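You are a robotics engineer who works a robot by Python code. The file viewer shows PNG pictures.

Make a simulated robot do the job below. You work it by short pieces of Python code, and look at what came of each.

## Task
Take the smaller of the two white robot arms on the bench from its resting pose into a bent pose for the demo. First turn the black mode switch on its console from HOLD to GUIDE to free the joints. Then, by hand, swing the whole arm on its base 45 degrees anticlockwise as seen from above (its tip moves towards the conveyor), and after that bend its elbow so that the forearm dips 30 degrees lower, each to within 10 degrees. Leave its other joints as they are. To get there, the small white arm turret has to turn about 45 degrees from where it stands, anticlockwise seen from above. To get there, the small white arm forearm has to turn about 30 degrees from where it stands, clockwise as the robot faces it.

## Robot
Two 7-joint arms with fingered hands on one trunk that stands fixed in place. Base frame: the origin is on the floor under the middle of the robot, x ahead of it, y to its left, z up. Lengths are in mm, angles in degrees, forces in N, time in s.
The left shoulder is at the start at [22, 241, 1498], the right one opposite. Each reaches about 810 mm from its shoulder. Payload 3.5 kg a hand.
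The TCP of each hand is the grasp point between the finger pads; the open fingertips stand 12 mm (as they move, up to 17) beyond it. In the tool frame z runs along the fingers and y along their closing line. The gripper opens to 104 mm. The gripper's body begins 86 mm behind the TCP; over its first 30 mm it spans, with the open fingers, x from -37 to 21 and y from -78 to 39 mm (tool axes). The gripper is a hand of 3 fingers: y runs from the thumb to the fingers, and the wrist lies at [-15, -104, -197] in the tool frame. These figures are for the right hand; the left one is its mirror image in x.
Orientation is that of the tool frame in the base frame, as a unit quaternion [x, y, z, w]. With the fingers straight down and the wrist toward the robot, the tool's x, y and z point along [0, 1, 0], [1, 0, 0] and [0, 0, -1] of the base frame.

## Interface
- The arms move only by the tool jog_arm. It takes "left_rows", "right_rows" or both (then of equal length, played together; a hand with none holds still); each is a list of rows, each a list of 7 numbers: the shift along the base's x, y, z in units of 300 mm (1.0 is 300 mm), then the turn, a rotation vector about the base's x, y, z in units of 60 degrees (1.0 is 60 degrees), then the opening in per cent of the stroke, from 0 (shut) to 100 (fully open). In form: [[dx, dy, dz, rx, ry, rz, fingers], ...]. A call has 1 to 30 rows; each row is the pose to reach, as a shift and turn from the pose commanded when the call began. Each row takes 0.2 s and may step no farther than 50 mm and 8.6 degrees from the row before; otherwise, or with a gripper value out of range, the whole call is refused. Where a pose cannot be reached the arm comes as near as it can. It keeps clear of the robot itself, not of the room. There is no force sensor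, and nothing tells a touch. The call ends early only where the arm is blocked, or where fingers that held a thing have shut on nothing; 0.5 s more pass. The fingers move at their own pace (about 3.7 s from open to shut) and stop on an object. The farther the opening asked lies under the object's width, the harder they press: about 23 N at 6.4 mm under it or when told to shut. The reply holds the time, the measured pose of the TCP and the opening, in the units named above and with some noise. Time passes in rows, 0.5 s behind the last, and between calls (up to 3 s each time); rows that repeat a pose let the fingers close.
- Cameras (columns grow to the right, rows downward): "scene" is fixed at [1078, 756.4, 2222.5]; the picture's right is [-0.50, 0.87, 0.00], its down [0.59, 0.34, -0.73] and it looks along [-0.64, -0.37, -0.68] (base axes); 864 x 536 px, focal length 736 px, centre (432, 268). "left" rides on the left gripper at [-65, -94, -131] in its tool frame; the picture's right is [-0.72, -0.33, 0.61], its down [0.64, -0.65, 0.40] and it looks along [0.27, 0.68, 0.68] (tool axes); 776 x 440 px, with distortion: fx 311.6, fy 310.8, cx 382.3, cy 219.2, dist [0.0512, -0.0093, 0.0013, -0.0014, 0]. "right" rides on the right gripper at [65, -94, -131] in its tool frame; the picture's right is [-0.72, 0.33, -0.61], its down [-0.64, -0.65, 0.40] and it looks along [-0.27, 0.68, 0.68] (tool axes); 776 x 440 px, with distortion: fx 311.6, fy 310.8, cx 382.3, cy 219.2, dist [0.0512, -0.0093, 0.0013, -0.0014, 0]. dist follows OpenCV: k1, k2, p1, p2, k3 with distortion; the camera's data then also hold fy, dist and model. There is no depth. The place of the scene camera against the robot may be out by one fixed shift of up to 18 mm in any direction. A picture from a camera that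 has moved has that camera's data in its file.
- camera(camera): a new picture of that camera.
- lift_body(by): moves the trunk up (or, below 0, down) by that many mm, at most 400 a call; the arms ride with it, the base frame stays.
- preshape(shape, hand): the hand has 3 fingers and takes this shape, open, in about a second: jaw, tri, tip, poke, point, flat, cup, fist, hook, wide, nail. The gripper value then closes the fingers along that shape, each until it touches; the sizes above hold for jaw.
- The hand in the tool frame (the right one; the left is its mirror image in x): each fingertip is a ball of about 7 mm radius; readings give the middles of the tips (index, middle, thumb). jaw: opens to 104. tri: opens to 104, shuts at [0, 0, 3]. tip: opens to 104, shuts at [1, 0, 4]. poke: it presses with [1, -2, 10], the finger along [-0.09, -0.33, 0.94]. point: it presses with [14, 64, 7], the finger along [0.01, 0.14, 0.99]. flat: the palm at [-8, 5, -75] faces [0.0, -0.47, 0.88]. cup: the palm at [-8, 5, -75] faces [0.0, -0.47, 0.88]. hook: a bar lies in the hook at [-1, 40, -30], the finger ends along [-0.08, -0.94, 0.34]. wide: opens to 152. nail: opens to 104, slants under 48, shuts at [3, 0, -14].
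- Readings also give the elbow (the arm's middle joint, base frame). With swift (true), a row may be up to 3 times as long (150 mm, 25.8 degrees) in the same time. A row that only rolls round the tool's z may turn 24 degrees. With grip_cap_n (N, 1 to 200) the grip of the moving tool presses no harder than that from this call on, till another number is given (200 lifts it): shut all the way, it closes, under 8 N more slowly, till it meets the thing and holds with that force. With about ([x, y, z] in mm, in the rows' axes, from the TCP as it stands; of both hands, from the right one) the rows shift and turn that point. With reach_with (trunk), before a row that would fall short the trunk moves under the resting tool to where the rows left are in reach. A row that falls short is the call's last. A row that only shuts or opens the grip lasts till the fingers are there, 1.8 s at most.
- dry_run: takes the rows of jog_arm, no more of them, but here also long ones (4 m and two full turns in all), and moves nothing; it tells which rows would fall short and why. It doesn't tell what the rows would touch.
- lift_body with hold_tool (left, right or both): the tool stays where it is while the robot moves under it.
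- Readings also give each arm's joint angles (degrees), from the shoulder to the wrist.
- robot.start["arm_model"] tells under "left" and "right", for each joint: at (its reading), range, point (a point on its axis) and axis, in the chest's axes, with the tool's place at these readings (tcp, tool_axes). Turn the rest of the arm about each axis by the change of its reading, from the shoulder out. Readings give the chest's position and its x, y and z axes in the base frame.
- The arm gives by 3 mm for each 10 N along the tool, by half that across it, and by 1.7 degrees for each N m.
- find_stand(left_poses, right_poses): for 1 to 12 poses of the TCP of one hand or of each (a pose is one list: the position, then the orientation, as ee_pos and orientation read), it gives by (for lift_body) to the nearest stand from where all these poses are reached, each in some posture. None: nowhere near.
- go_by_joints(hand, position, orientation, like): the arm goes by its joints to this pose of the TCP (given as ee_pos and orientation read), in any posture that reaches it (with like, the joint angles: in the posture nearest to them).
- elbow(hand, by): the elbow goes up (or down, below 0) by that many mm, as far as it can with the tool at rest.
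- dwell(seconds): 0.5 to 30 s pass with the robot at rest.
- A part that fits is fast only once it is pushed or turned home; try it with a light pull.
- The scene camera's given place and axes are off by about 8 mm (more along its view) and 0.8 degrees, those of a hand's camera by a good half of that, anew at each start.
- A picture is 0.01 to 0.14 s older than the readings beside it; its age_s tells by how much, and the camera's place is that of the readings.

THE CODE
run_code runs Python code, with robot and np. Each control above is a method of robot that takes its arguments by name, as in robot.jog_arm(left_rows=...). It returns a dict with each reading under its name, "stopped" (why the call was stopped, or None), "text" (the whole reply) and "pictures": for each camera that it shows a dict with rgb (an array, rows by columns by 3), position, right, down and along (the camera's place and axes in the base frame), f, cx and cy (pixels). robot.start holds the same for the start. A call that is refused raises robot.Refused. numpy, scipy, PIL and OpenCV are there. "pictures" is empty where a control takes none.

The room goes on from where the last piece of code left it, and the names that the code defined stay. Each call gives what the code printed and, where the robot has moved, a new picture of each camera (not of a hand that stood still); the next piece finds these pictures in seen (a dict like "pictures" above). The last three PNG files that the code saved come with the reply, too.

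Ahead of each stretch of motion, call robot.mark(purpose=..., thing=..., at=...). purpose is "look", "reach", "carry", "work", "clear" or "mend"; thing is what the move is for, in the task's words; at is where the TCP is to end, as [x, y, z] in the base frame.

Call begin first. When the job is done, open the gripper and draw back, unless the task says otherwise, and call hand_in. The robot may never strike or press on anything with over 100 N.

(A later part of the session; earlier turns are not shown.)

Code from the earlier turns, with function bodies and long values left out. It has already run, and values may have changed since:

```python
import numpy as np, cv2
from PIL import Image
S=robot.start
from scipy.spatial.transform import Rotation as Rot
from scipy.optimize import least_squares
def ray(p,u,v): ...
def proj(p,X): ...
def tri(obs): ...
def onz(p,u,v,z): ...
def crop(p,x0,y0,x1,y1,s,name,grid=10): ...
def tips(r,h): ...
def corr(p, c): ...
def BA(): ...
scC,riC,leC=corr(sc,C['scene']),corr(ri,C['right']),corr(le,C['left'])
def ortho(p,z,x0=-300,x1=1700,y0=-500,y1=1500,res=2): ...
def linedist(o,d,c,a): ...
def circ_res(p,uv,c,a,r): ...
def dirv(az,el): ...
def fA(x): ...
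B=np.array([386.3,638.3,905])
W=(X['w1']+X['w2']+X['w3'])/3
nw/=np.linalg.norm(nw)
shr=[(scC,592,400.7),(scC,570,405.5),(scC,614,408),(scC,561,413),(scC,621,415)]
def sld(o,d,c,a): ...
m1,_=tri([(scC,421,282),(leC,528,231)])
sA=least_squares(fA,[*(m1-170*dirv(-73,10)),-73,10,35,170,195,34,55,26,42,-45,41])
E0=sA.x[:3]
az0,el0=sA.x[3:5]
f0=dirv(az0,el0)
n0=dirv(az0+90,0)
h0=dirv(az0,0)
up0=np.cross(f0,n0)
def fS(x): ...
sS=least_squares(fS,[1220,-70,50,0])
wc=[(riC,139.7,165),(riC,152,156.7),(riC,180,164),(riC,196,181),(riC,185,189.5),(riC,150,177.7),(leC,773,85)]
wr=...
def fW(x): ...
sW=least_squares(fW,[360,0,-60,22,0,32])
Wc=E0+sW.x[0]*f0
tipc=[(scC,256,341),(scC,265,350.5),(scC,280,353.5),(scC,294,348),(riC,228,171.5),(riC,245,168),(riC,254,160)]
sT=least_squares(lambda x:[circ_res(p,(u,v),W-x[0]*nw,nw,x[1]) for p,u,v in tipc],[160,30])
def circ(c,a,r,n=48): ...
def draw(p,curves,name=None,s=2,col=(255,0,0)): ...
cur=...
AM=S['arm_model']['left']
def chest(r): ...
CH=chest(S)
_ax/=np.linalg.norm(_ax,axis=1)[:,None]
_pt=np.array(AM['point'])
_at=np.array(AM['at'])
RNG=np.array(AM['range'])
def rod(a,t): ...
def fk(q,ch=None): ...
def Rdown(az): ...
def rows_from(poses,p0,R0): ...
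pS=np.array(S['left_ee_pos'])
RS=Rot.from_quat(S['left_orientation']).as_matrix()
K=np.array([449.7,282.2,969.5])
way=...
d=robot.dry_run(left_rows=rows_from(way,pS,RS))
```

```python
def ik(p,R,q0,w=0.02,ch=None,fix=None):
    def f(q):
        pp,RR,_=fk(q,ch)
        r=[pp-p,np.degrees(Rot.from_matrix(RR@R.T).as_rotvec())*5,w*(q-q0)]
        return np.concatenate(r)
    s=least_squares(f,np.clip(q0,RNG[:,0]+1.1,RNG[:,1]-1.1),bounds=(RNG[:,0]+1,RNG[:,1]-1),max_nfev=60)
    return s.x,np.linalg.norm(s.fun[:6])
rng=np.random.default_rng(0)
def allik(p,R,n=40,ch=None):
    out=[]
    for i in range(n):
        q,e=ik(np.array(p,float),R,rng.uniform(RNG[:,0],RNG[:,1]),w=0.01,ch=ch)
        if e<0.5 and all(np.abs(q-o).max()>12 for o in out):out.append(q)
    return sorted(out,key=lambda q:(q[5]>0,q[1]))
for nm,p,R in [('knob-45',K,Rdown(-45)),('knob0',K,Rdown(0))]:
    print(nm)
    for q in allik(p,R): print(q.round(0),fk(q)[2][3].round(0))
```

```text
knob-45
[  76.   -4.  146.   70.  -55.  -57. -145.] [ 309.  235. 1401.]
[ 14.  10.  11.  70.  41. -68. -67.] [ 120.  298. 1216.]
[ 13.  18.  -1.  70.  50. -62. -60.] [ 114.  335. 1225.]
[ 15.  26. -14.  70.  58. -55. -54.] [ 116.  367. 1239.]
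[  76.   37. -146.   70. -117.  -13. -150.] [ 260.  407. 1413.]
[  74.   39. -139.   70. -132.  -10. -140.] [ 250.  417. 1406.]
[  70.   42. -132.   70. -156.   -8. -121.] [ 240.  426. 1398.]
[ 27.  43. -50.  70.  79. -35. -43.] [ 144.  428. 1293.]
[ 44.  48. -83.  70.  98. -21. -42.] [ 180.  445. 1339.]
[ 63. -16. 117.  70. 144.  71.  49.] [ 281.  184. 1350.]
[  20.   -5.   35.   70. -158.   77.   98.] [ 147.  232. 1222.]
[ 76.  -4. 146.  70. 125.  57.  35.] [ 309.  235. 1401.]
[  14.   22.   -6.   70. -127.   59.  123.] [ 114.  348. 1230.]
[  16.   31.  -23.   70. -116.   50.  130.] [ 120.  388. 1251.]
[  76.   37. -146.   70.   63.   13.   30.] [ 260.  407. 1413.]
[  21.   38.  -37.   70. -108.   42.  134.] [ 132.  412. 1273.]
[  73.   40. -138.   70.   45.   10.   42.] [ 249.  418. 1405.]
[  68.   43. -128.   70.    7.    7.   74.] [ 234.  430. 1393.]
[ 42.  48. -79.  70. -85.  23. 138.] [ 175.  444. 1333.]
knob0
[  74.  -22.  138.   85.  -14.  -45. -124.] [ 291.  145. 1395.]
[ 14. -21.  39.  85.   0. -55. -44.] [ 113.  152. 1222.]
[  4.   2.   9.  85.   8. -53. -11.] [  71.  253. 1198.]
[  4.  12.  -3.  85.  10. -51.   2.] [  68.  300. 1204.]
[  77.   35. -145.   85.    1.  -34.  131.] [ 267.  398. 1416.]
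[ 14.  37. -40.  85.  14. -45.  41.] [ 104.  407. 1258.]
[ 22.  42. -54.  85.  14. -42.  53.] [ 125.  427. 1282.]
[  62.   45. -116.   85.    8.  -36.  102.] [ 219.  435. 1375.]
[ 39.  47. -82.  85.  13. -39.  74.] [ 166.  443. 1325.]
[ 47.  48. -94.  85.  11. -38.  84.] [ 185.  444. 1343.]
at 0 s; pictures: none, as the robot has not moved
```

```python
sc_=least_squares(lambda x:np.r_[proj(scC,[x[0],x[1],x[2]])[0]-(402,137),proj(scC,[x[0],-x[1],x[2]])[0]-(287,100)],[130,120,1500]);print('chest corner',sc_.x,sc_.fun)
Z=np.array([0,0,1.])
def cobot(th=0,dip=0):
    az=az0+th;h=dirv(az,0);n=dirv(az+90,0);f=dirv(az,el0-dip);up=np.cross(f,n)
    E=B+rod(Z,np.radians(th))@(E0-B);Sh=np.array([B[0],B[1],1220.]);Wc=E+359*f
    t=0.507*f-0.862*up
    caps=[(B,Sh,58),(Sh,Sh-120*n,55),(Sh-125*n,E-85*n,48),(E-85*n,E,52),(E,E+215*f,38),(E+215*f,Wc-40*n,36),(Wc-42*n,Wc+43*n,38),(Wc+43*n-15*t,Wc+43*n+70*t,38)]
    return dict(E=E,f=f,n=n,up=up,h=h,caps=caps)
def samp(caps,step=15):
    P=[];r=[]
    for a,b,rr in caps:
        k=max(2,int(np.linalg.norm(b-a)/step)+1);P.append(np.linspace(a,b,k));r+= [rr]*k
    return np.vstack(P),np.array(r)
def handcaps(p,R,op=104,m=-1):
    T=lambda x,y,z:p+R@np.array([m*x,y,z],float);o=op/2+7
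    return [(T(-15,-104,-197),T(-12,-45,-120),42),(T(-8,-30,-105),T(-5,20,-75),30),
            (T(8,30,-70),T(8,o+8,-25),11),(T(-15,30,-70),T(-15,o+8,-25),11),(T(8,o+8,-25),T(6,o,3),9),(T(-15,o+8,-25),T(-11,o,3),9),
            (T(0,-35,-90),T(0,-max(o,30),-35),16),(T(0,-max(o,30),-35),T(0,-o,2),9),(T(65,-94,-131),T(65,-100,-140),25)]
def armcaps(q,op=104,ch=None):
    p,R,J=fk(q,ch)
    return [(J[1],J[3],55)],[(J[3],J[4],58),(J[4],J[5],50),(J[5],J[6],55)],handcaps(p,R,op)
def capdist(A,Bc):
    P,r=A;Q,s=Bc
    return (np.linalg.norm(P[:,None]-Q[None],axis=2)-r[:,None]-s[None]).min()
pR=np.array(S['right_ee_pos']);RR_=Rot.from_quat(S['right_orientation']).as_matrix()
RH=samp(handcaps(pR,RR_,104,1)+[(np.array(S['right_elbow']),pR+RR_@[-15,-104,-197],55)])
def boxdist(A,lo,hi):
    P,r=A;return (np.linalg.norm(np.maximum(0,np.maximum(lo-P,P-hi)),axis=1)-r).min()
CB0=samp(cobot()['caps'])
def clear(q,op=104,CB=None,ch=None):
    CB=CB or CB0
    u,fo,ha=armcaps(q,op,ch);U,F,H=samp(u),samp(fo),samp(ha);FH=samp(fo+ha)
    return np.array([capdist(samp(u+fo),CB),capdist(H,CB),boxdist(FH,np.array([-120,-175,1100]),np.array([sc_.x[0]+10,175,1600])),capdist(FH,RH)])
q0=np.array(S['left_joint angles']);print(clear(q0))
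qK,_=ik(K+[0,0,55],Rdown(-45),np.array([14,22,-5,75,55,-60,-58.]));print(qK,clear(qK,40))
for t in np.linspace(0,1,11):
    q=q0+(qK-q0)*t;print(t,fk(q)[0].round(0),clear(q).round(0))
```

```text
chest corner [ 102.05  131.19 1499.11] [ 0.13 -0.41 -0.14  0.44]
[145.32  52.99 267.41 242.44]
[ 12.24  24.18  -4.91  82.56  51.49 -66.91 -48.46] [115.18 154.18 128.68 471.43]
0.0 [ 368.  434. 1615.] [145.  53. 267. 242.]
0.1 [ 380.  484. 1568.] [ 94. -10. 287. 301.]
0.2 [ 391.  523. 1510.] [ 40. -46. 302. 356.]
0.30000000000000004 [ 400.  547. 1443.] [-11. -31. 309. 406.]
0.4 [ 408.  556. 1370.] [-38. -66. 307. 451.]
0.5 [ 416.  548. 1296.] [-25. -32. 296. 490.]
0.6000000000000001 [ 423.  523. 1225.] [-65.  -8. 276. 512.]
0.7000000000000001 [ 430.  482. 1158.] [-79.  -8. 249. 521.]
0.8 [ 437.  427. 1101.] [-19.  27. 214. 514.]
0.9 [ 444.  360. 1056.] [ 47.  85. 174. 496.]
1.0 [ 450.  282. 1024.] [115. 154. 129. 471.]
at 0 s; pictures: none, as the robot has not moved
```

```python
from scipy.optimize import minimize
import time
def legs_cost(qs,n=9,want=np.array([70,60,55,60])):
    c=0
    for a,b in zip(qs[:-1],qs[1:]):
        Q=np.linspace(a,b,n);P=np.array([fk(q)[0] for q in Q])
        c+=np.linalg.norm(np.diff(P,axis=0),axis=1).sum()+0.5*np.linalg.norm(b-a)
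        for q in Q[1:]: c+=0.3*(np.maximum(0,want-clear(q))**2).sum()
    return c
t0=time.time()
for init in ([0,70,-10,125,80,-95,-20],[-20,50,10,130,60,-100,-20]):
    s1=minimize(lambda x:legs_cost([q0,x,qK]),np.array(init,float),method='L-BFGS-B',bounds=[(a+6,b-6) for a,b in RNG],options=dict(maxiter=40,eps=0.05))
    print(s1.fun,s1.x,time.time()-t0)
    for a,b in((q0,s1.x),(s1.x,qK)):
        for q in np.linspace(a,b,7)[1:]:
            p,R,J=fk(q);print(p.round(0),'z',R[:,2],'y',R[:,1],'el',J[3].round(0),clear(q).round(0))
```

```text
26539.410466505604 [  6.62  43.02 -42.09 138.   158.     0.66  19.12] 11.537570714950562
[ 393.  399. 1514.] z [-0.04 -0.33 -0.94] y [ 1.   -0.09 -0.01] el [  42.  527. 1593.] [ 33.   4. 268. 283.]
[ 399.  331. 1436.] z [-0.11 -0.66 -0.74] y [ 0.99 -0.14 -0.01] el [  49.  541. 1522.] [-55. -63. 266. 312.]
[ 390.  246. 1393.] z [-0.16 -0.9  -0.4 ] y [ 0.99 -0.16 -0.04] el [  55.  538. 1450.] [-62. -14. 224. 301.]
[ 370.  161. 1383.] z [-0.18 -0.98  0.01] y [ 0.98 -0.18 -0.12] el [  61.  517. 1381.] [ 12.  39. 191. 261.]
[ 343.   86. 1396.] z [-0.13 -0.91  0.39] y [ 0.93 -0.25 -0.27] el [  65.  481. 1319.] [ 74.  68. 133. 215.]
[ 308.   23. 1424.] z [-0.02 -0.74  0.67] y [ 0.82 -0.4  -0.42] el [  69.  432. 1267.] [135. 113.  54. 165.]
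[ 330.   25. 1401.] z [-0.18 -0.89  0.41] y [ 0.98 -0.21 -0.05] el [  75.  421. 1260.] [116.  88.  93. 205.]
[ 363.   31. 1348.] z [-0.16 -0.99  0.03] y [ 0.94 -0.15  0.29] el [  82.  409. 1253.] [107.  81. 124. 235.]
[ 406.   57. 1273.] z [-0.04 -0.92 -0.38] y [ 0.84 -0.24  0.49] el [  89.  398. 1247.] [117.  82. 142. 293.]
[ 447.  112. 1186.] z [ 0.09 -0.69 -0.72] y [ 0.76 -0.42  0.5 ] el [  95.  386. 1242.] [119. 108. 146. 370.]
[ 466.  192. 1100.] z [ 0.11 -0.35 -0.93] y [ 0.73 -0.6   0.32] el [ 101.  374. 1237.] [117. 169. 140. 432.]
[ 450.  282. 1024.] z [-0. -0. -1.] y [ 0.71 -0.71  0.  ] el [ 107.  362. 1233.] [115. 154. 129. 471.]
3158.0034918005895 [-60.   106.48 -67.58   8.    60.67 101.9  166.  ] 22.36003017425537
[ 487.  569. 1544.] z [ 0.32 -0.2  -0.92] y [0.78 0.61 0.14] el [  67.  506. 1636.] [ 54.  28. 275. 391.]
[ 502.  737. 1477.] z [ 0.62 -0.01 -0.78] y [0.38 0.88 0.29] el [  87.  514. 1609.] [ 50.  63. 282. 409.]
[ 454.  842. 1449.] z [ 0.77  0.13 -0.62] y [0.22 0.86 0.46] el [  97.  522. 1580.] [ 64. 111. 289. 422.]
[ 398.  850. 1428.] z [ 0.79 -0.03 -0.62] y [0.4  0.79 0.47] el [  98.  528. 1553.] [ 69. 152. 295. 437.]
[ 324.  793. 1382.] z [ 0.5  -0.4  -0.77] y [0.71 0.7  0.1 ] el [  91.  533. 1532.] [ 75. 143. 300. 453.]
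[ 213.  719. 1356.] z [-0.   -0.72 -0.69] y [ 0.56  0.57 -0.6 ] el [  80.  537. 1517.] [ 85. 110. 304. 465.]
[ 156.  799. 1246.] z [ 0.29 -0.42 -0.86] y [ 0.7   0.71 -0.11] el [  25.  543. 1479.] [141. 164. 310. 507.]
[ 121.  805. 1092.] z [ 0.32 -0.12 -0.94] y [0.65 0.75 0.12] el [  -8.  533. 1423.] [172. 158. 300. 541.]
[148. 715. 943.] z [ 0.12 -0.04 -0.99] y [0.71 0.7  0.06] el [ -15.  507. 1359.] [147. 138. 274. 564.]
[241. 559. 871.] z [-0.1  -0.09 -0.99] y [ 0.89  0.44 -0.13] el [   6.  469. 1299.] [ 78.  29. 236. 563.]
[358. 400. 907.] z [-0.18 -0.08 -0.98] y [ 0.98 -0.11 -0.17] el [  49.  420. 1254.] [ 72.  90. 187. 535.]
[ 450.  282. 1024.] z [-0. -0. -1.] y [ 0.71 -0.71  0.  ] el [ 107.  362. 1233.] [115. 154. 129. 471.]
at 0 s; pictures: none, as the robot has not moved
```

```python
def show(qs,n=7,op=104,CB=None):
    for a,b in zip(qs[:-1],qs[1:]):
        print('leg to',b.round(0))
        for q in np.linspace(a,b,n)[1:]:
            p,R,J=fk(q);print('  ',p.round(0),'z',R[:,2],'y',R[:,1],'el',J[3].round(0),clear(q,op,CB).round(0))
qa,e=ik(np.array([285,290,1590.]),Rdown(-40),q0);print(qa,e)
qb,e=ik(np.array([300,230,1230.]),Rdown(-45),np.array([0,60,-10,125,70,-80,-30.]));print(qb,e)
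show([q0,qa,qb,qK])
```

```text
[  6.2  112.74  41.88 112.34 133.55 -82.41   2.24] 0.0020232666542355305
[ -2.11  50.89   0.01 143.    62.17 -81.57  -0.14] 1.4503047302419458
leg to [  6. 113.  42. 112. 134. -82.   2.]
   [ 360.  406. 1612.] z [-0.   -0.01 -1.  ] y [ 0.99 -0.12 -0.  ] el [  35.  499. 1654.] [144.  61. 247. 227.]
   [ 349.  380. 1608.] z [-0.   -0.01 -1.  ] y [ 0.97 -0.24 -0.  ] el [  34.  502. 1650.] [142.  58. 228. 214.]
   [ 336.  355. 1604.] z [-0.   -0.01 -1.  ] y [ 0.94 -0.35  0.  ] el [  33.  504. 1646.] [141.  59. 209. 203.]
   [ 321.  331. 1600.] z [-0.   -0.01 -1.  ] y [ 0.89 -0.46  0.  ] el [  32.  507. 1641.] [140.  65. 191. 196.]
   [ 304.  310. 1595.] z [-0. -0. -1.] y [ 0.83 -0.55  0.  ] el [  31.  509. 1637.] [139.  77. 175. 192.]
   [ 285.  290. 1590.] z [-0. -0. -1.] y [ 0.77 -0.64 -0.  ] el [  30.  511. 1633.] [139.  91. 159. 176.]
leg to [ -2.  51.   0. 143.  62. -82.  -0.]
   [ 309.  328. 1518.] z [-0.04  0.02 -1.  ] y [ 0.8  -0.6  -0.04] el [  39.  531. 1580.] [ 82.  21. 161. 230.]
   [ 321.  345. 1442.] z [-0.07  0.04 -1.  ] y [ 0.8  -0.59 -0.08] el [  46.  541. 1523.] [ 18.  -3. 173. 271.]
   [ 324.  342. 1370.] z [-0.09  0.05 -0.99] y [ 0.79 -0.6  -0.11] el [  50.  540. 1465.] [-29.   4. 173. 298.]
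   [ 320.  320. 1307.] z [-0.09  0.06 -0.99] y [ 0.77 -0.63 -0.11] el [  50.  529. 1408.] [-17.   8. 156. 316.]
   [ 311.  281. 1259.] z [-0.06  0.04 -1.  ] y [ 0.74 -0.67 -0.07] el [  48.  506. 1354.] [ 31.  52. 124. 317.]
   [ 301.  230. 1230.] z [-0. -0. -1.] y [ 0.71 -0.71 -0.  ] el [  42.  474. 1306.] [ 80. 105.  83. 303.]
leg to [ 12.  24.  -5.  83.  51. -67. -48.]
   [ 344.  248. 1209.] z [ 0.02 -0.02 -1.  ] y [ 0.73 -0.69  0.03] el [  50.  459. 1289.] [ 69.  87. 123. 330.]
   [ 380.  264. 1181.] z [ 0.04 -0.03 -1.  ] y [ 0.74 -0.67  0.05] el [  60.  442. 1274.] [ 65.  82. 158. 361.]
   [ 409.  278. 1148.] z [ 0.04 -0.03 -1.  ] y [ 0.75 -0.66  0.05] el [  70.  423. 1260.] [ 67.  96. 186. 392.]
   [ 430.  287. 1110.] z [ 0.04 -0.02 -1.  ] y [ 0.75 -0.67  0.04] el [  82.  404. 1249.] [ 77. 111. 171. 419.]
   [ 444.  288. 1068.] z [ 0.02 -0.01 -1.  ] y [ 0.73 -0.68  0.03] el [  94.  383. 1240.] [ 93. 130. 150. 446.]
   [ 450.  282. 1024.] z [-0. -0. -1.] y [ 0.71 -0.71  0.  ] el [ 107.  362. 1233.] [115. 154. 129. 471.]
at 0 s; pictures: none, as the robot has not moved
```

```python
def cost2(qs,n=7,want=np.array([60,55,45,55])):
    c=legs_cost(qs,n,want)
    for q in qs[1:-1]:
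        c+=0.03*np.degrees(Rot.from_matrix(fk(q)[1]@Rdown(-45).T).magnitude())**2
    return c
bd=[(a+6,b-6) for a,b in RNG]
qb,e=ik(np.array([260,160,1380.]),Rdown(-55),np.array([0,70,10,135,100,-80,-10.]));print(qb,e)
s1=minimize(lambda x:cost2([q0,x,qK]),np.clip(qb,*np.array(bd).T),method='L-BFGS-B',bounds=bd,options=dict(maxiter=40,eps=0.05));print(s1.fun);show([q0,s1.x,qK])
s2=minimize(lambda x:cost2([q0,x[:7],x[7:],qK]),np.r_[qa,np.clip(qb,*np.array(bd).T)],method='L-BFGS-B',bounds=bd*2,options=dict(maxiter=40,eps=0.05));print(s2.fun);show([q0,s2.x[:7],s2.x[7:],qK])
```

```text
[  51.64   41.85  -17.61  143.     90.2  -106.25   25.15] 25.791920728741015
16880.100457850767
leg to [ 10.  17. -31. 138. 122. -33.   4.]
   [ 384.  422. 1498.] z [-0.07 -0.26 -0.96] y [ 0.99 -0.12 -0.04] el [  43.  533. 1572.] [ 20.  -1. 271. 299.]
   [ 384.  352. 1400.] z [-0.15 -0.52 -0.84] y [ 0.97 -0.26 -0.01] el [  52.  541. 1478.] [-71. -58. 262. 334.]
   [ 366.  243. 1349.] z [-0.25 -0.74 -0.62] y [ 0.92 -0.38  0.09] el [  64.  520. 1388.] [-47.  -1. 209. 311.]
   [ 326.  124. 1357.] z [-0.36 -0.87 -0.33] y [ 0.86 -0.45  0.25] el [  75.  471. 1308.] [ 46.  44. 154. 237.]
   [ 267.   29. 1423.] z [-0.49 -0.87  0.  ] y [ 0.79 -0.44  0.43] el [  86.  399. 1247.] [ 81.  82.  98. 155.]
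   [ 195.  -14. 1524.] z [-0.61 -0.72  0.32] y [ 0.72 -0.34  0.6 ] el [  93.  313. 1212.] [115. 128.  30.  58.]
leg to [ 12.  24.  -5.  83.  51. -67. -48.]
   [ 265.  -33. 1446.] z [-0.42 -0.91  0.03] y [ 0.7  -0.3   0.65] el [  96.  321. 1215.] [ 86.  98.  56. 122.]
   [ 336.  -22. 1358.] z [-0.21 -0.94 -0.28] y [ 0.66 -0.34  0.67] el [  99.  329. 1218.] [ 77.  87.  75. 195.]
   [ 399.   20. 1264.] z [-0.02 -0.82 -0.57] y [ 0.64 -0.45  0.62] el [ 101.  337. 1221.] [ 95. 104.  93. 277.]
   [ 443.   90. 1173.] z [ 0.08 -0.59 -0.8 ] y [ 0.66 -0.57  0.49] el [ 103.  346. 1225.] [116. 121. 109. 364.]
   [ 461.  181. 1091.] z [ 0.09 -0.3  -0.95] y [ 0.69 -0.67  0.27] el [ 105.  354. 1229.] [135. 168. 120. 421.]
   [ 450.  282. 1024.] z [-0. -0. -1.] y [ 0.71 -0.71  0.  ] el [ 107.  362. 1233.] [115. 154. 129. 471.]
2595.1966855260407
leg to [ 76. 141.  10. 138. 153. -76.  -3.]
   [ 327.  389. 1648.] z [ 0.09  0.07 -0.99] y [ 0.99 -0.15  0.07] el [  -1.  487. 1672.] [183.  91. 224. 205.]
   [ 280.  353. 1663.] z [ 0.16  0.14 -0.98] y [ 0.95 -0.28  0.12] el [ -42.  476. 1676.] [209. 124. 188. 191.]
   [ 231.  324. 1662.] z [ 0.22  0.2  -0.95] y [ 0.92 -0.38  0.14] el [ -86.  465. 1670.] [227. 153. 160. 176.]
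   [ 187.  302. 1646.] z [ 0.27  0.25 -0.93] y [ 0.89 -0.44  0.14] el [-129.  453. 1652.] [238. 178. 130. 161.]
   [ 149.  286. 1620.] z [ 0.31  0.29 -0.91] y [ 0.86 -0.49  0.14] el [-168.  440. 1623.] [244. 194.  94. 167.]
   [ 120.  274. 1585.] z [ 0.34  0.3  -0.89] y [ 0.84 -0.52  0.15] el [-201.  426. 1585.] [244. 204.  56. 186.]
leg to [-15.  25.  -4. 138.  42. -97. -37.]
   [ 189.  314. 1558.] z [ 0.29  0.37 -0.88] y [ 0.73 -0.68 -0.04] el [-104.  495. 1602.] [197. 125.  96. 195.]
   [ 260.  332. 1499.] z [ 0.28  0.38 -0.88] y [ 0.59 -0.79 -0.16] el [  -6.  534. 1565.] [110.  57. 126. 210.]
   [ 312.  326. 1408.] z [ 0.25  0.34 -0.91] y [ 0.46 -0.87 -0.2 ] el [  64.  540. 1482.] [ 19.  54. 153. 236.]
   [ 327.  299. 1301.] z [ 0.19  0.28 -0.94] y [ 0.38 -0.9  -0.19] el [  84.  511. 1376.] [ 13.  52. 154. 286.]
   [ 299.  258. 1196.] z [ 0.08  0.22 -0.97] y [ 0.37 -0.91 -0.18] el [  50.  451. 1282.] [ 86. 101. 117. 311.]
   [ 233.  210. 1113.] z [-0.08  0.19 -0.98] y [ 0.41 -0.89 -0.2 ] el [ -23.  367. 1226.] [168. 182.  51. 339.]
leg to [ 12.  24.  -5.  83.  51. -67. -48.]
   [ 272.  216. 1094.] z [-0.08  0.15 -0.99] y [ 0.45 -0.88 -0.17] el [  -2.  366. 1223.] [160. 173.  77. 360.]
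   [ 310.  225. 1076.] z [-0.07  0.11 -0.99] y [ 0.5  -0.86 -0.13] el [  20.  365. 1221.] [152. 167. 108. 383.]
   [ 347.  236. 1061.] z [-0.06  0.08 -1.  ] y [ 0.55 -0.83 -0.1 ] el [  42.  365. 1222.] [142. 161. 125. 408.]
   [ 383.  249. 1047.] z [-0.04  0.05 -1.  ] y [ 0.6  -0.8  -0.06] el [  64.  364. 1224.] [132. 158. 129. 431.]
   [ 418.  265. 1035.] z [-0.02  0.02 -1.  ] y [ 0.65 -0.76 -0.03] el [  86.  363. 1227.] [123. 156. 130. 451.]
   [ 450.  282. 1024.] z [-0. -0. -1.] y [ 0.71 -0.71  0.  ] el [ 107.  362. 1233.] [115. 154. 129. 471.]
at 0 s; pictures: none, as the robot has not moved
```

```python
from scipy.spatial.distance import cdist
def capdist(A,Bc):
    P,r=A;Q,s=Bc
    return (cdist(P,Q)-r[:,None]-s[None]).min()
_T=np.linspace(0,1,9)[None,:,None]
def sampf(caps):
    a=np.array([c[0] for c in caps]);b=np.array([c[1] for c in caps]);r=np.array([c[2] for c in caps])
    return (a[:,None]+(b-a)[:,None]*_T).reshape(-1,3),np.repeat(r,9)
def clear(q,op=104,CB=None,ch=None):
    CB=CB or CB0
    u,fo,ha=armcaps(q,op,ch);P,r=sampf(u+fo+ha)
    U=(P[:9],r[:9]);UF=(P[:36],r[:36]);H=(P[36:],r[36:]);FH=(P[9:],r[9:])
    return np.array([capdist(UF,CB),capdist(H,CB),boxdist(FH,np.array([-120,-175,1100]),np.array([125,175,1600])),capdist(FH,RH),capdist(H,U)])
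WANT=np.array([55,55,45,60,40])
def cost3(qs,n=13):
    c=0
    for a,b in zip(qs[:-1],qs[1:]):
        Q=np.linspace(a,b,n);P=np.array([fk(q)[0] for q in Q])
        c+=np.linalg.norm(np.diff(P,axis=0),axis=1).sum()+1.0*np.linalg.norm(b-a)
        for q in Q[1:]: c+=0.3*(np.maximum(0,WANT-clear(q))**2).sum()
    for q in qs[1:-1]:
        c+=0.03*np.degrees(Rot.from_matrix(fk(q)[1]@Rdown(-45).T).magnitude())**2
    return c
t0=time.time()
x0=np.array([5,105,20,135,125,-75,10, -10,50,5,138,75,-75,-20.])
show([q0,x0[:7],x0[7:],qK])
s2=minimize(lambda x:cost3([q0,x[:7],x[7:],qK]),x0,method='L-BFGS-B',bounds=bd*2,options=dict(maxiter=50,eps=0.05));print(s2.fun,time.time()-t0);show([q0,s2.x[:7],s2.x[7:],qK],9)
```

```text
leg to [  5. 105.  20. 135. 125. -75.  10.]
   [ 361.  408. 1578.] z [-0.06  0.01 -1.  ] y [ 0.99 -0.11 -0.06] el [  37.  504. 1646.] [119.  26. 231. 229. 183.]
   [ 349.  380. 1541.] z [-0.12  0.02 -0.99] y [ 0.97 -0.23 -0.12] el [  38.  510. 1635.] [ 95. -15. 200. 218. 178.]
   [ 330.  352. 1506.] z [-0.18  0.03 -0.98] y [ 0.92 -0.34 -0.18] el [  39.  515. 1623.] [ 76. -25. 170. 213. 161.]
   [ 306.  324. 1473.] z [-0.23  0.03 -0.97] y [ 0.86 -0.45 -0.22] el [  40.  520. 1611.] [ 65.   2. 140. 212. 139.]
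   [ 275.  297. 1443.] z [-0.29  0.05 -0.96] y [ 0.79 -0.55 -0.26] el [  41.  525. 1599.] [ 59.  46. 113. 217. 115.]
   [ 240.  272. 1416.] z [-0.34  0.06 -0.94] y [ 0.7  -0.65 -0.29] el [  42.  529. 1587.] [ 53.  81.  89. 214.  86.]
leg to [-10.  50.   5. 138.  75. -75. -20.]
   [ 254.  278. 1382.] z [-0.29  0.04 -0.96] y [ 0.66 -0.71 -0.23] el [  48.  540. 1537.] [ 15.  58. 108. 246.  81.]
   [ 266.  278. 1346.] z [-0.23  0.01 -0.97] y [ 0.63 -0.76 -0.16] el [  50.  542. 1487.] [ -7.  34. 120. 276.  79.]
   [ 274.  272. 1309.] z [-0.18 -0.02 -0.98] y [ 0.6  -0.79 -0.09] el [  47.  536. 1437.] [ -4.  27. 125. 304.  81.]
   [ 280.  260. 1274.] z [-0.12 -0.05 -0.99] y [ 0.57 -0.82 -0.03] el [  40.  522. 1388.] [ 18.  40. 122. 318.  85.]
   [ 283.  244. 1241.] z [-0.07 -0.08 -0.99] y [ 0.55 -0.84  0.03] el [  29.  501. 1343.] [ 43.  65. 112. 329.  91.]
   [ 284.  223. 1213.] z [-0.01 -0.11 -0.99] y [ 0.53 -0.84  0.09] el [  16.  473. 1303.] [ 74.  92.  96. 338. 100.]
leg to [ 12.  24.  -5.  83.  51. -67. -48.]
   [ 329.  244. 1190.] z [ 0.03 -0.11 -0.99] y [ 0.6  -0.8   0.11] el [  26.  457. 1286.] [ 64.  81. 126. 366. 128.]
   [ 367.  263. 1163.] z [ 0.06 -0.1  -0.99] y [ 0.65 -0.75  0.12] el [  39.  440. 1270.] [ 60.  80. 155. 393. 148.]
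   [ 398.  278. 1131.] z [ 0.06 -0.08 -0.99] y [ 0.68 -0.72  0.11] el [  54.  422. 1257.] [ 64.  88. 180. 420. 159.]
   [ 421.  287. 1097.] z [ 0.06 -0.06 -1.  ] y [ 0.71 -0.7   0.08] el [  70.  403. 1246.] [ 76. 104. 170. 440. 162.]
   [ 438.  288. 1061.] z [ 0.03 -0.03 -1.  ] y [ 0.72 -0.7   0.05] el [  88.  383. 1238.] [ 93. 127. 150. 457. 162.]
   [ 450.  282. 1024.] z [-0. -0. -1.] y [ 0.71 -0.71  0.  ] el [ 107.  362. 1233.] [115. 154. 129. 471. 163.]
3448.12491243242 17.716559410095215
leg to [ 81. 141. -12. 138. 152. -73. -17.]
   [ 340.  409. 1632.] z [ 0.04  0.07 -1.  ] y [ 0.99 -0.12  0.04] el [   8.  490. 1668.] [165.  70. 230. 221. 183.]
   [ 308.  389. 1641.] z [ 0.09  0.13 -0.99] y [ 0.97 -0.22  0.06] el [ -23.  483. 1673.] [181.  85. 204. 209. 175.]
   [ 275.  372. 1642.] z [ 0.13  0.17 -0.98] y [ 0.95 -0.31  0.07] el [ -56.  476. 1671.] [193.  99. 183. 209. 159.]
   [ 243.  358. 1636.] z [ 0.16  0.2  -0.97] y [ 0.92 -0.38  0.08] el [ -89.  468. 1663.] [203. 112. 167. 212. 140.]
   [ 213.  346. 1624.] z [ 0.2   0.22 -0.96] y [ 0.89 -0.44  0.09] el [-122.  460. 1648.] [210. 126. 152. 203. 122.]
   [ 185.  335. 1607.] z [ 0.24  0.22 -0.95] y [ 0.87 -0.49  0.1 ] el [-152.  452. 1626.] [215. 138. 134. 202. 101.]
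   [ 161.  322. 1587.] z [ 0.27  0.2  -0.94] y [ 0.83 -0.54  0.13] el [-179.  444. 1598.] [218. 149. 114. 207.  80.]
   [ 141.  308. 1564.] z [ 0.32  0.16 -0.93] y [ 0.79 -0.59  0.17] el [-201.  435. 1564.] [220. 165.  87. 215.  58.]
leg to [-35.  13.   7. 138.  46. -56. -65.]
   [ 204.  314. 1538.] z [ 0.32  0.25 -0.92] y [ 0.63 -0.78  0.01] el [-121.  490. 1592.] [159. 103. 100. 207.  52.]
   [ 264.  303. 1497.] z [ 0.37  0.23 -0.9 ] y [ 0.42 -0.91 -0.06] el [ -34.  527. 1579.] [105.  75. 126. 211.  57.]
   [ 313.  275. 1442.] z [ 0.43  0.13 -0.89] y [ 0.22 -0.97 -0.03] el [  37.  542. 1525.] [ 45.  58. 139. 224.  70.]
   [ 344.  241. 1382.] z [ 0.48 -0.01 -0.88] y [ 0.09 -0.99  0.07] el [  75.  534. 1445.] [ -4.  51. 153. 237.  90.]
   [ 358.  210. 1320.] z [ 0.51 -0.13 -0.85] y [ 0.07 -0.98  0.19] el [  71.  504. 1357.] [ 28.  60. 145. 267. 110.]
   [ 356.  192. 1257.] z [ 0.53 -0.17 -0.83] y [ 0.14 -0.95  0.29] el [  27.  455. 1283.] [ 85. 103. 120. 311. 128.]
   [ 334.  190. 1190.] z [ 0.53 -0.12 -0.84] y [ 0.3  -0.9   0.32] el [ -45.  389. 1242.] [133. 146.  81. 359. 128.]
   [ 284.  204. 1120.] z [ 0.45  0.02 -0.89] y [ 0.5  -0.83  0.24] el [-125.  313. 1242.] [185. 198.  43. 407. 128.]
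leg to [ 12.  24.  -5.  83.  51. -67. -48.]
   [ 303.  206. 1096.] z [ 0.4   0.   -0.92] y [ 0.52 -0.82  0.23] el [ -97.  319. 1230.] [175. 189.  52. 417. 147.]
   [ 324.  210. 1075.] z [ 0.34 -0.01 -0.94] y [ 0.54 -0.82  0.21] el [ -68.  325. 1220.] [167. 181.  67. 426. 161.]
   [ 344.  217. 1058.] z [ 0.29 -0.01 -0.96] y [ 0.56 -0.81  0.18] el [ -38.  331. 1215.] [160. 173.  88. 436. 172.]
   [ 366.  225. 1044.] z [ 0.23 -0.02 -0.97] y [ 0.59 -0.8   0.15] el [  -8.  338. 1212.] [154. 168. 105. 446. 170.]
   [ 387.  236. 1033.] z [ 0.17 -0.01 -0.99] y [ 0.61 -0.78  0.12] el [  22.  344. 1212.] [149. 163. 111. 455. 168.]
   [ 409.  249. 1027.] z [ 0.11 -0.01 -0.99] y [ 0.64 -0.76  0.08] el [  51.  350. 1216.] [140. 159. 117. 464. 166.]
   [ 430.  265. 1024.] z [ 0.06 -0.   -1.  ] y [ 0.67 -0.74  0.04] el [  79.  356. 1223.] [128. 156. 123. 468. 164.]
   [ 450.  282. 1024.] z [-0. -0. -1.] y [ 0.71 -0.71  0.  ] el [ 107.  362. 1233.] [115. 154. 129. 471. 163.]
at 0 s; pictures: none, as the robot has not moved
```

```python
_Ks=[np.array([[0,-a[2],a[1]],[a[2],0,-a[0]],[-a[1],a[0],0]]) for a in _ax]
def fkb(Q,ch=None):
    cp,cR=ch or CH;N=len(Q)
    R=np.tile(cR,(N,1,1));t=np.tile(cp,(N,1));J=[]
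    for i in range(7):
        J.append(R@_pt[i]+t);th=np.radians(Q[:,i]-_at[i])[:,None,None]
        Ri=np.eye(3)+np.sin(th)*_Ks[i]+(1-np.cos(th))*(_Ks[i]@_Ks[i])
        t=t+np.einsum('nij,nj->ni',R,_pt[i]-Ri@_pt[i]);R=R@Ri
    return R@np.array(AM['tcp'])+t,R@np.array(AM['tool_axes']).T,np.stack(J,1)
def segd(P,a,b):
    ab=b-a;t=np.clip(((P-a)*ab).sum(-1)/(ab*ab).sum(-1),0,1);return np.linalg.norm(P-a-t[...,None]*ab,axis=-1)
RHc=[(pR+RR_@[-15,-104,-197],pR+RR_@[0,0,-50],70),(np.array(S['right_elbow']),pR+RR_@[-15,-104,-197],55),(pR+RR_@[65,-94,-131],pR+RR_@[65,-100,-140],25)]
def clearb(Q,op=104,caps=None,ch=None):
    caps=caps or cobot()['caps']
    p,R,J=fkb(Q,ch);HP,Hr=samp(handcaps(np.zeros(3),np.eye(3),op),35)
    H=p[:,None]+np.einsum('nij,kj->nki',R,HP)
    F=np.stack([J[:,3],(J[:,3]+J[:,4])/2]+[J[:,4]+(J[:,5]-J[:,4])*t for t in np.linspace(0,1,6)]+[J[:,6]],1);Fr=np.array([58,55,52,50,48,46,46,55,42])
    A=np.concatenate([F,H],1);Ar=np.r_[Fr,Hr]
    D=np.min([segd(A,a,b)-r for a,b,r in caps],0)-Ar
    dz=(ch or CH)[0][2]-CH[0][2]
    lo=np.array([-120,-175,1100+dz]);hi=np.array([125,175,1600+dz])
    bx=(np.linalg.norm(np.maximum(0,np.maximum(lo-A,A-hi)),axis=-1)-Ar).min(1)
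    rh=(np.min([segd(A,a+[0,0,dz],b+[0,0,dz])-r for a,b,r in RHc],0)-Ar).min(1)
    sf=(segd(H,J[:,1:2],J[:,3:4])-55-Hr).min(1)
    return np.stack([D[:,:9].min(1),D[:,9:].min(1),bx,rh,sf],1),p,R
def costb(V,qa,qb,n=17,Rref=None,wR=0.02,op=104,caps=None,want=None):
    N,k=V.shape[0],V.shape[1]//7;want=WANT if want is None else want
    W_=np.concatenate([np.tile(qa,(N,1,1)),V.reshape(N,k,7),np.tile(qb,(N,1,1))],1)
    t=np.linspace(0,1,n)[None,None,:,None]
    Q=W_[:,:-1,None]+(W_[:,1:,None]-W_[:,:-1,None])*t
    c,p,R=clearb(Q.reshape(-1,7),op,caps);c=c.reshape(N,-1,5);p=p.reshape(N,-1,3);R=R.reshape(N,-1,3,3)
    ang=np.degrees(np.arccos(np.clip((np.einsum('nkij,nkij->nk',R[:,1:],R[:,:-1])-1)/2,-1,1))).sum(1)
    return np.linalg.norm(np.diff(p,axis=1),axis=2).sum(1)+2*ang+np.linalg.norm(np.diff(W_,axis=1),axis=2).sum(1)+1.0*(np.maximum(0,want-c.min(1))**2).sum(1)+0.05*(np.maximum(0,want-c)**2).sum((1,2))
def cem(f,m,sd,it=40,N=150,el=25):
    lo=np.tile(RNG[:,0]+5,len(m)//7);hi=np.tile(RNG[:,1]-5,len(m)//7);Cv=np.eye(len(m))*sd**2;best=(1e18,None)
    for i in range(it):
        V=np.clip(rng.multivariate_normal(m,Cv,N),lo,hi);c=f(V);o=np.argsort(c)[:el]
        if c[o[0]]<best[0]:best=(c[o[0]],V[o[0]].copy())
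        D=V[o]-m;Cv=0.5*Cv+0.5*D.T@D/el;m=V[o].mean(0)
    return best
def showb(qs,n=7,op=104,caps=None):
    for a,b in zip(qs[:-1],qs[1:]):
        print('leg to',b.round(0),'min',clearb(np.linspace(a,b,41),op,caps)[0].min(0).round(0))
        Q=np.linspace(a,b,n)[1:];c,p,R=clearb(Q,op,caps);J=fkb(Q)[2]
        for i in range(len(Q)):print('  ',p[i].round(0),'z',R[i][:,2],'y',R[i][:,1],'el',J[i,3].round(0),c[i].round(0))
t0=time.time();sols=[]
for m in ([0,50,50,135,100,-100,0],[-50,50,50,135,100,-100,0]):
    b=cem(lambda V:costb(V,q0,qK),np.array(m,float),30,it=30);print(b[0],time.time()-t0);showb([q0,b[1],qK]);sols.append(b)
p_,R_,J_=fk(q0)
draw(scC,[circ(P,P-scC['position'],r) for P,r in [(J_[3],58),(J_[4],52),((J_[4]+J_[5])/2,47),(J_[5],55),(J_[6],42),(J_[1],55)]+[(a,r) for a,b,r in cobot()['caps']]],'a.png');
```

```text
14413.042201578406 2.974414587020874
leg to [-25.  -3. 132.  67.  73. -82.  24.] min [103.  -1.  13. 242. 183.]
   [ 379.  481. 1616.] z [ 0.24 -0.31 -0.92] y [0.97 0.08 0.22] el [  42.  535. 1563.] [109.  26. 302. 327. 183.]
   [ 356.  571. 1582.] z [ 0.47 -0.54 -0.7 ] y [0.88 0.35 0.33] el [  30.  541. 1460.] [114.   1. 308. 440. 183.]
   [ 288.  673. 1489.] z [ 0.71 -0.57 -0.41] y [0.69 0.68 0.23] el [   1.  511. 1363.] [156.  65. 278. 557. 183.]
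   [ 165.  732. 1342.] z [ 0.9  -0.39 -0.19] y [ 0.39  0.92 -0.05] el [ -42.  447. 1285.] [221. 117. 214. 576. 183.]
   [  -7.  701. 1179.] z [ 0.99 -0.05 -0.14] y [-0.01  0.92 -0.4 ] el [ -88.  355. 1239.] [313. 220. 122. 580. 183.]
   [-198.  558. 1059.] z [ 0.91  0.3  -0.28] y [-0.41  0.63 -0.66] el [-126.  246. 1233.] [405. 405.  13. 563. 183.]
leg to [ 12.  24.  -5.  83.  51. -67. -48.] min [-18.  -5.  13. 456. 163.]
   [ -23.  576. 1011.] z [ 0.92 -0.17 -0.36] y [-0.08  0.81 -0.58] el [ -86.  275. 1216.] [360. 282.  42. 559. 183.]
   [139. 551. 996.] z [ 0.71 -0.53 -0.46] y [ 0.34  0.83 -0.44] el [ -43.  301. 1208.] [212. 155.  68. 549. 183.]
   [ 272.  495. 1001.] z [ 0.39 -0.68 -0.62] y [ 0.73  0.64 -0.24] el [   0.  321. 1206.] [ 76.  42.  88. 535. 181.]
   [ 368.  423. 1014.] z [ 0.11 -0.59 -0.8 ] y [ 0.97  0.23 -0.04] el [  41.  337. 1211.] [-18.  -5. 104. 520. 171.]
   [ 425.  348. 1025.] z [-0.04 -0.32 -0.95] y [ 0.96 -0.27  0.05] el [  77.  350. 1220.] [ 46.  60. 117. 503. 165.]
   [ 450.  282. 1024.] z [-0. -0. -1.] y [ 0.71 -0.71  0.  ] el [ 107.  362. 1233.] [117. 154. 129. 456. 163.]
3044.413191960121 5.971935749053955
leg to [  5.   3.  88.   7. 159. -89.  56.] min [ 75.  46.  43. 242. 183.]
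   [ 367.  481. 1637.] z [ 0.19 -0.6  -0.77] y [0.98 0.15 0.13] el [  39.  535. 1567.] [120.  52. 302. 368. 183.]
   [ 343.  569. 1622.] z [ 0.32 -0.93 -0.18] y [0.95 0.31 0.11] el [  43.  541. 1469.] [118.  47. 308. 461. 183.]
   [ 301.  667. 1536.] z [ 0.35 -0.79  0.5 ] y [ 0.92  0.4  -0.01] el [  46.  516. 1374.] [108.  92. 283. 534. 183.]
   [ 246.  723. 1370.] z [ 0.25 -0.25  0.93] y [ 0.91  0.4  -0.14] el [  49.  460. 1291.] [ 81.  68. 227. 536. 183.]
   [ 185.  682. 1157.] z [0.07 0.42 0.91] y [ 0.9   0.37 -0.24] el [  50.  380. 1230.] [143.  62. 147. 525. 183.]
   [125. 516. 964.] z [-0.17  0.87  0.46] y [ 0.88  0.35 -0.33] el [  49.  284. 1199.] [266. 160.  43. 500. 183.]
leg to [ 12.  24.  -5.  83.  51. -67. -48.] min [ 47.  50.  43. 456. 162.]
   [ 266.  524. 1039.] z [0.36 0.52 0.78] y [ 0.85  0.15 -0.5 ] el [  63.  301. 1203.] [217.  55.  68. 498. 183.]
   [ 373.  459. 1088.] z [ 0.6  -0.19  0.78] y [ 0.8   0.19 -0.57] el [  75.  316. 1209.] [141.  84.  83. 495. 183.]
   [ 425.  369. 1093.] z [ 0.45 -0.81  0.38] y [ 0.86  0.27 -0.43] el [  86.  329. 1215.] [ 90.  57.  96. 493. 183.]
   [ 436.  305. 1065.] z [ 0.1  -0.96 -0.25] y [ 0.98  0.14 -0.16] el [  95.  341. 1221.] [ 47.  60. 108. 490. 176.]
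   [ 436.  283. 1032.] z [-0.13 -0.59 -0.8 ] y [ 0.96 -0.26  0.04] el [ 102.  351. 1227.] [ 75.  88. 118. 489. 165.]
   [ 450.  282. 1024.] z [-0. -0. -1.] y [ 0.71 -0.71  0.  ] el [ 107.  362. 1233.] [117. 154. 129. 456. 163.]
at 0 s; pictures: a.png
```

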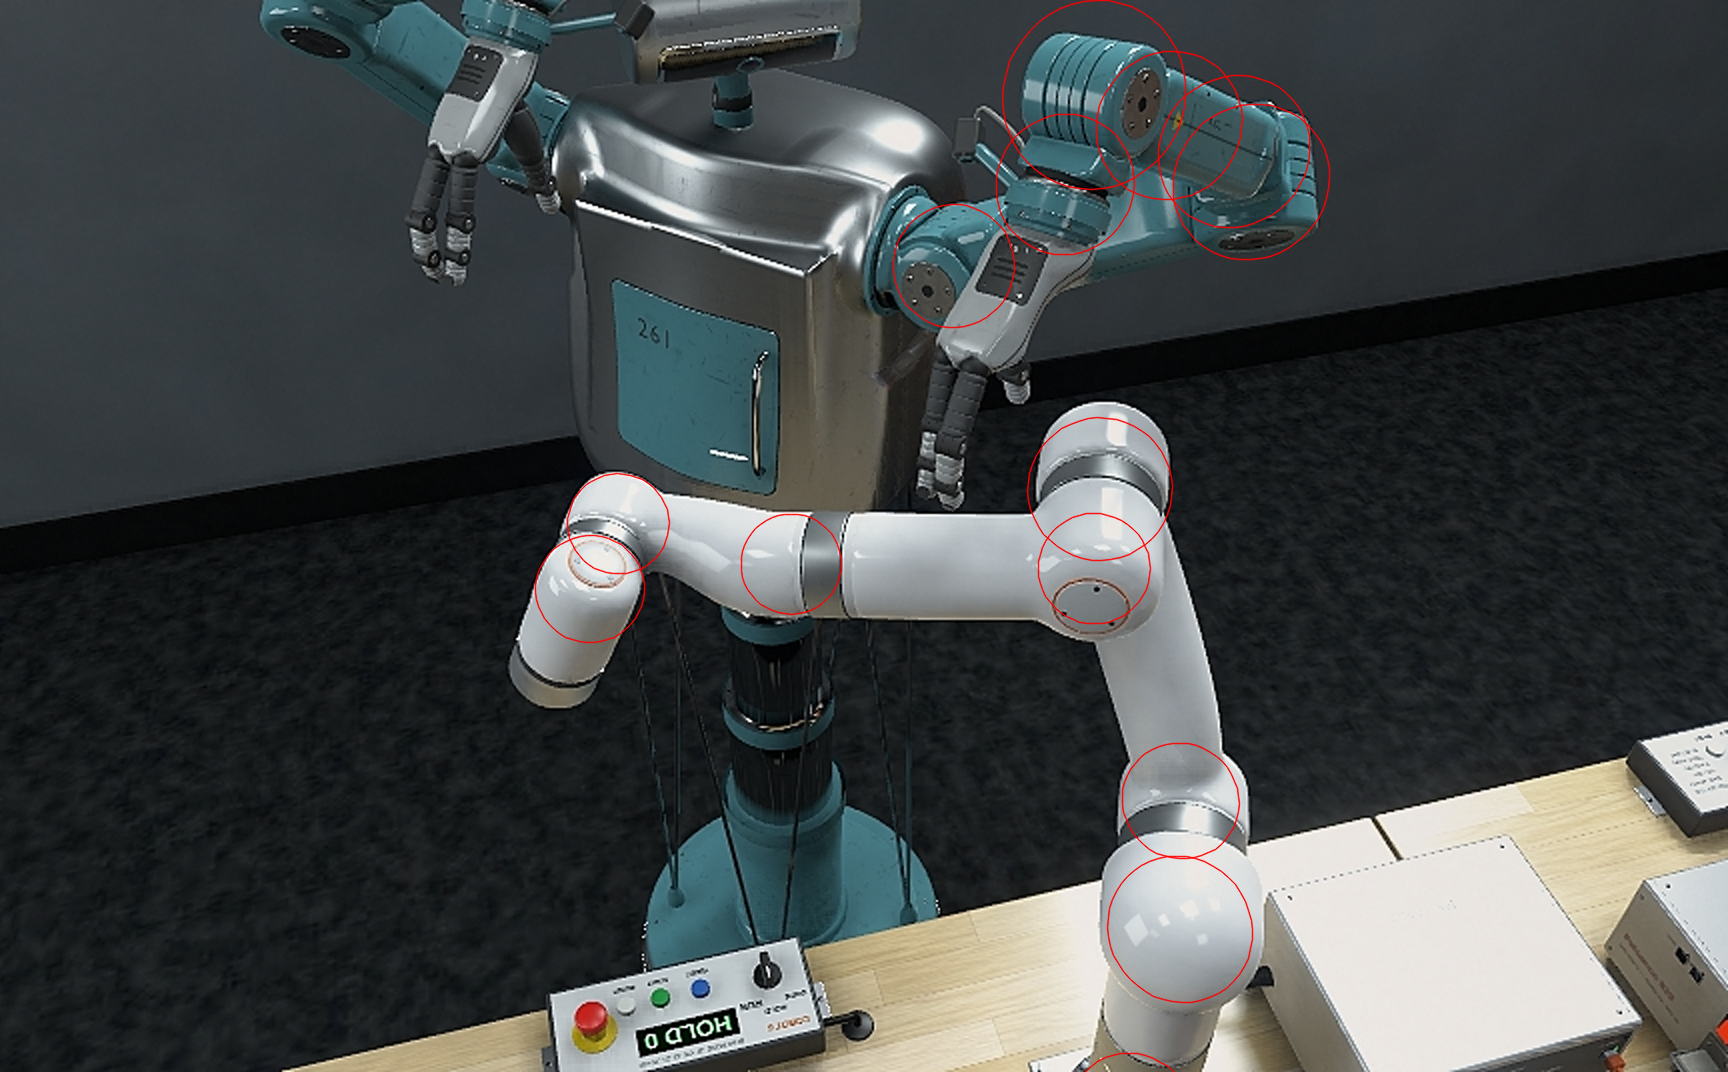

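```python
def cobot(th=0,dip=0):
    az=az0+th;h=dirv(az,0);n=dirv(az+90,0);f=dirv(az,el0-dip);up=np.cross(f,n)
    E=B+rod(Z,np.radians(th))@(E0-B);Sh=np.array([B[0],B[1],1220.]);Wc=E+359*f
    t=0.507*f-0.862*up
    caps=[(B,Sh,58),(Sh,Sh-130*n,56),(Sh-125*n,E-88*n,46),(E-97*n,E,52),(E,E+215*f,38),(E+215*f,Wc-40*n,36),(Wc-42*n,Wc+43*n,38),(Wc+43*n-15*t,Wc+43*n+70*t,38)]
    return dict(E=E,f=f,n=n,up=up,h=h,caps=caps)
WANT=np.array([50,50,45,60,40])
t0=time.time();sols=[]
for m in ([10,100,55,135,130,-85,0, -10,30,20,138,80,-90,-30],[30,120,30,130,140,-75,0, -20,30,20,138,70,-70,-50],[0,80,65,138,140,-100,-10, -20,15,10,138,60,-90,-40]):
    b=cem(lambda V:costb(V,q0,qK),np.array(m,float),12,it=50,N=200,el=30);print(b[0],time.time()-t0);showb([q0,*b[1].reshape(-1,7),qK],6);sols.append(b)
```

```text
5061.452834721025 10.234058141708374
leg to [ 40. 142.   3. 139. 135. -61.  17.] min [144.  50.  45. 157.  91.]
   [ 351.  391. 1614.] z [ 0.02  0.08 -1.  ] y [ 0.99 -0.1   0.01] el [  14.  485. 1676.] [166.  63. 213. 198. 183.]
   [ 326.  356. 1600.] z [ 0.02  0.14 -0.99] y [ 0.98 -0.17 -0.  ] el [ -12.  471. 1690.] [171.  55. 167. 169. 177.]
   [ 296.  331. 1577.] z [ 0.01  0.18 -0.98] y [ 0.97 -0.22 -0.03] el [ -42.  457. 1699.] [169.  50. 122. 157. 155.]
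   [ 264.  313. 1546.] z [-0.02  0.2  -0.98] y [ 0.97 -0.24 -0.07] el [ -74.  442. 1703.] [163.  60.  80. 163. 125.]
   [ 229.  299. 1510.] z [-0.06  0.19 -0.98] y [ 0.97 -0.23 -0.1 ] el [-107.  425. 1700.] [158.  82.  45. 171.  91.]
leg to [-18.  40.  -4. 139.  42. -70. -17.] min [ -8.  40.  45. 171.  79.]
   [ 272.  316. 1449.] z [-0.05  0.25 -0.97] y [ 0.85 -0.49 -0.17] el [ -26.  497. 1651.] [ 92.  45.  82. 199.  80.]
   [ 307.  312. 1372.] z [ 0.01  0.23 -0.97] y [ 0.72 -0.67 -0.15] el [  33.  536. 1562.] [ 22.  47. 117. 241.  84.]
   [ 323.  291. 1287.] z [ 0.06  0.16 -0.98] y [ 0.63 -0.77 -0.09] el [  54.  538. 1451.] [  1.  45. 125. 271. 101.]
   [ 317.  259. 1205.] z [ 0.1   0.1  -0.99] y [ 0.61 -0.79 -0.02] el [  32.  502. 1345.] [ 66.  98. 102. 309. 122.]
   [ 287.  226. 1135.] z [ 0.09  0.07 -0.99] y [ 0.66 -0.75  0.  ] el [ -26.  434. 1269.] [145. 159.  54. 346. 125.]
leg to [ 12.  24.  -5.  83.  51. -67. -48.] min [113. 134.  54. 346. 125.]
   [ 328.  249. 1109.] z [ 0.07  0.09 -0.99] y [ 0.69 -0.73 -0.01] el [  -3.  420. 1255.] [130. 144.  93. 366. 154.]
   [ 363.  267. 1084.] z [ 0.06  0.08 -0.99] y [ 0.7  -0.71 -0.02] el [  22.  406. 1244.] [120. 136. 131. 390. 168.]
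   [ 396.  279. 1062.] z [ 0.04  0.07 -1.  ] y [ 0.71 -0.7  -0.02] el [  49.  392. 1236.] [114. 135. 159. 414. 168.]
   [ 424.  285. 1042.] z [ 0.02  0.04 -1.  ] y [ 0.71 -0.7  -0.01] el [  77.  377. 1233.] [113. 142. 144. 436. 165.]
   [ 450.  282. 1024.] z [-0. -0. -1.] y [ 0.71 -0.71  0.  ] el [ 107.  362. 1233.] [118. 156. 129. 456. 163.]
5063.639454265404 19.976920127868652
leg to [ 41. 142.   3. 139. 138. -60.  16.] min [144.  53.  45. 156.  92.]
   [ 350.  389. 1615.] z [ 0.02  0.08 -1.  ] y [ 0.99 -0.11  0.01] el [  13.  485. 1676.] [167.  65. 213. 198. 183.]
   [ 324.  352. 1602.] z [ 0.03  0.13 -0.99] y [ 0.98 -0.19  0.  ] el [ -14.  471. 1690.] [173.  58. 166. 168. 176.]
   [ 294.  325. 1579.] z [ 0.01  0.17 -0.99] y [ 0.97 -0.24 -0.03] el [ -44.  457. 1698.] [172.  56. 121. 157. 154.]
   [ 260.  305. 1548.] z [-0.02  0.18 -0.98] y [ 0.96 -0.26 -0.06] el [ -76.  442. 1701.] [167.  68.  79. 162. 125.]
   [ 226.  290. 1513.] z [-0.05  0.16 -0.99] y [ 0.96 -0.26 -0.09] el [-110.  425. 1698.] [163.  90.  45. 172.  92.]
leg to [-19.  40.  -4. 139.  41. -69. -15.] min [ -8.  40.  45. 172.  79.]
   [ 270.  310. 1452.] z [-0.04  0.22 -0.97] y [ 0.85 -0.51 -0.15] el [ -28.  497. 1650.] [ 95.  47.  80. 198.  80.]
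   [ 306.  308. 1373.] z [ 0.01  0.21 -0.98] y [ 0.72 -0.68 -0.14] el [  33.  536. 1562.] [ 23.  46. 116. 241.  84.]
   [ 324.  288. 1287.] z [ 0.06  0.15 -0.99] y [ 0.64 -0.76 -0.07] el [  54.  538. 1451.] [  1.  45. 123. 271. 102.]
   [ 317.  257. 1204.] z [ 0.09  0.09 -0.99] y [ 0.63 -0.77 -0.01] el [  31.  502. 1345.] [ 67. 100. 100. 310. 124.]
   [ 288.  225. 1133.] z [ 0.09  0.07 -0.99] y [ 0.69 -0.72  0.01] el [ -28.  433. 1269.] [148. 161.  51. 348. 125.]
leg to [ 12.  24.  -5.  83.  51. -67. -48.] min [113. 136.  51. 348. 125.]
   [ 327.  249. 1106.] z [ 0.07  0.09 -0.99] y [ 0.71 -0.71 -0.01] el [  -5.  420. 1255.] [133. 146.  90. 368. 154.]
   [ 363.  267. 1082.] z [ 0.05  0.08 -1.  ] y [ 0.72 -0.69 -0.02] el [  20.  406. 1244.] [122. 137. 129. 391. 170.]
   [ 395.  280. 1060.] z [ 0.03  0.07 -1.  ] y [ 0.72 -0.69 -0.02] el [  48.  392. 1236.] [115. 136. 159. 414. 169.]
   [ 424.  285. 1041.] z [ 0.02  0.04 -1.  ] y [ 0.72 -0.7  -0.02] el [  77.  377. 1232.] [114. 143. 144. 437. 165.]
   [ 450.  282. 1024.] z [-0. -0. -1.] y [ 0.71 -0.71  0.  ] el [ 107.  362. 1233.] [118. 156. 129. 456. 163.]
5064.060256037651 29.71471333503723
leg to [ 40. 142.   2. 139. 135. -60.  21.] min [144.  48.  45. 155.  96.]
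   [ 351.  391. 1614.] z [ 0.02  0.07 -1.  ] y [ 1.   -0.09  0.01] el [  14.  485. 1676.] [166.  63. 214. 198. 183.]
   [ 327.  357. 1599.] z [ 0.02  0.13 -0.99] y [ 0.99 -0.15  0.  ] el [ -12.  472. 1690.] [169.  54. 168. 168. 179.]
   [ 298.  331. 1576.] z [ 0.01  0.16 -0.99] y [ 0.98 -0.19 -0.03] el [ -42.  457. 1699.] [166.  48. 124. 156. 158.]
   [ 266.  313. 1545.] z [-0.02  0.17 -0.99] y [ 0.98 -0.19 -0.06] el [ -74.  442. 1702.] [161.  57.  82. 160. 130.]
   [ 232.  299. 1509.] z [-0.06  0.15 -0.99] y [ 0.98 -0.18 -0.09] el [-107.  426. 1699.] [155.  78.  45. 174.  96.]
leg to [-18.  40.  -4. 139.  43. -73. -19.] min [ -8.  40.  45. 174.  81.]
   [ 271.  316. 1447.] z [-0.07  0.22 -0.97] y [ 0.87 -0.46 -0.16] el [ -26.  497. 1650.] [ 90.  45.  81. 200.  82.]
   [ 304.  314. 1370.] z [-0.02  0.22 -0.97] y [ 0.74 -0.66 -0.16] el [  33.  536. 1561.] [ 22.  48. 116. 242.  84.]
   [ 319.  293. 1286.] z [ 0.04  0.17 -0.98] y [ 0.64 -0.76 -0.11] el [  55.  538. 1451.] [  1.  44. 125. 270.  99.]
   [ 312.  263. 1204.] z [ 0.08  0.12 -0.99] y [ 0.6  -0.8  -0.05] el [  33.  502. 1345.] [ 65.  96. 103. 307. 118.]
   [ 282.  230. 1134.] z [ 0.07  0.1  -0.99] y [ 0.64 -0.77 -0.04] el [ -24.  433. 1268.] [143. 156.  57. 344. 125.]
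leg to [ 12.  24.  -5.  83.  51. -67. -48.] min [112. 134.  57. 344. 125.]
   [ 323.  251. 1108.] z [ 0.05  0.1  -0.99] y [ 0.67 -0.74 -0.04] el [  -1.  420. 1254.] [129. 142.  95. 365. 153.]
   [ 360.  268. 1084.] z [ 0.04  0.09 -1.  ] y [ 0.69 -0.72 -0.04] el [  23.  406. 1243.] [119. 135. 131. 388. 164.]
   [ 393.  279. 1062.] z [ 0.03  0.07 -1.  ] y [ 0.7  -0.71 -0.03] el [  50.  392. 1236.] [113. 135. 159. 413. 166.]
   [ 423.  284. 1042.] z [ 0.01  0.04 -1.  ] y [ 0.71 -0.71 -0.02] el [  78.  377. 1233.] [113. 142. 144. 436. 164.]
   [ 450.  282. 1024.] z [-0. -0. -1.] y [ 0.71 -0.71  0.  ] el [ 107.  362. 1233.] [118. 156. 129. 456. 163.]
at 0 s; pictures: none, as the robot has not moved
```

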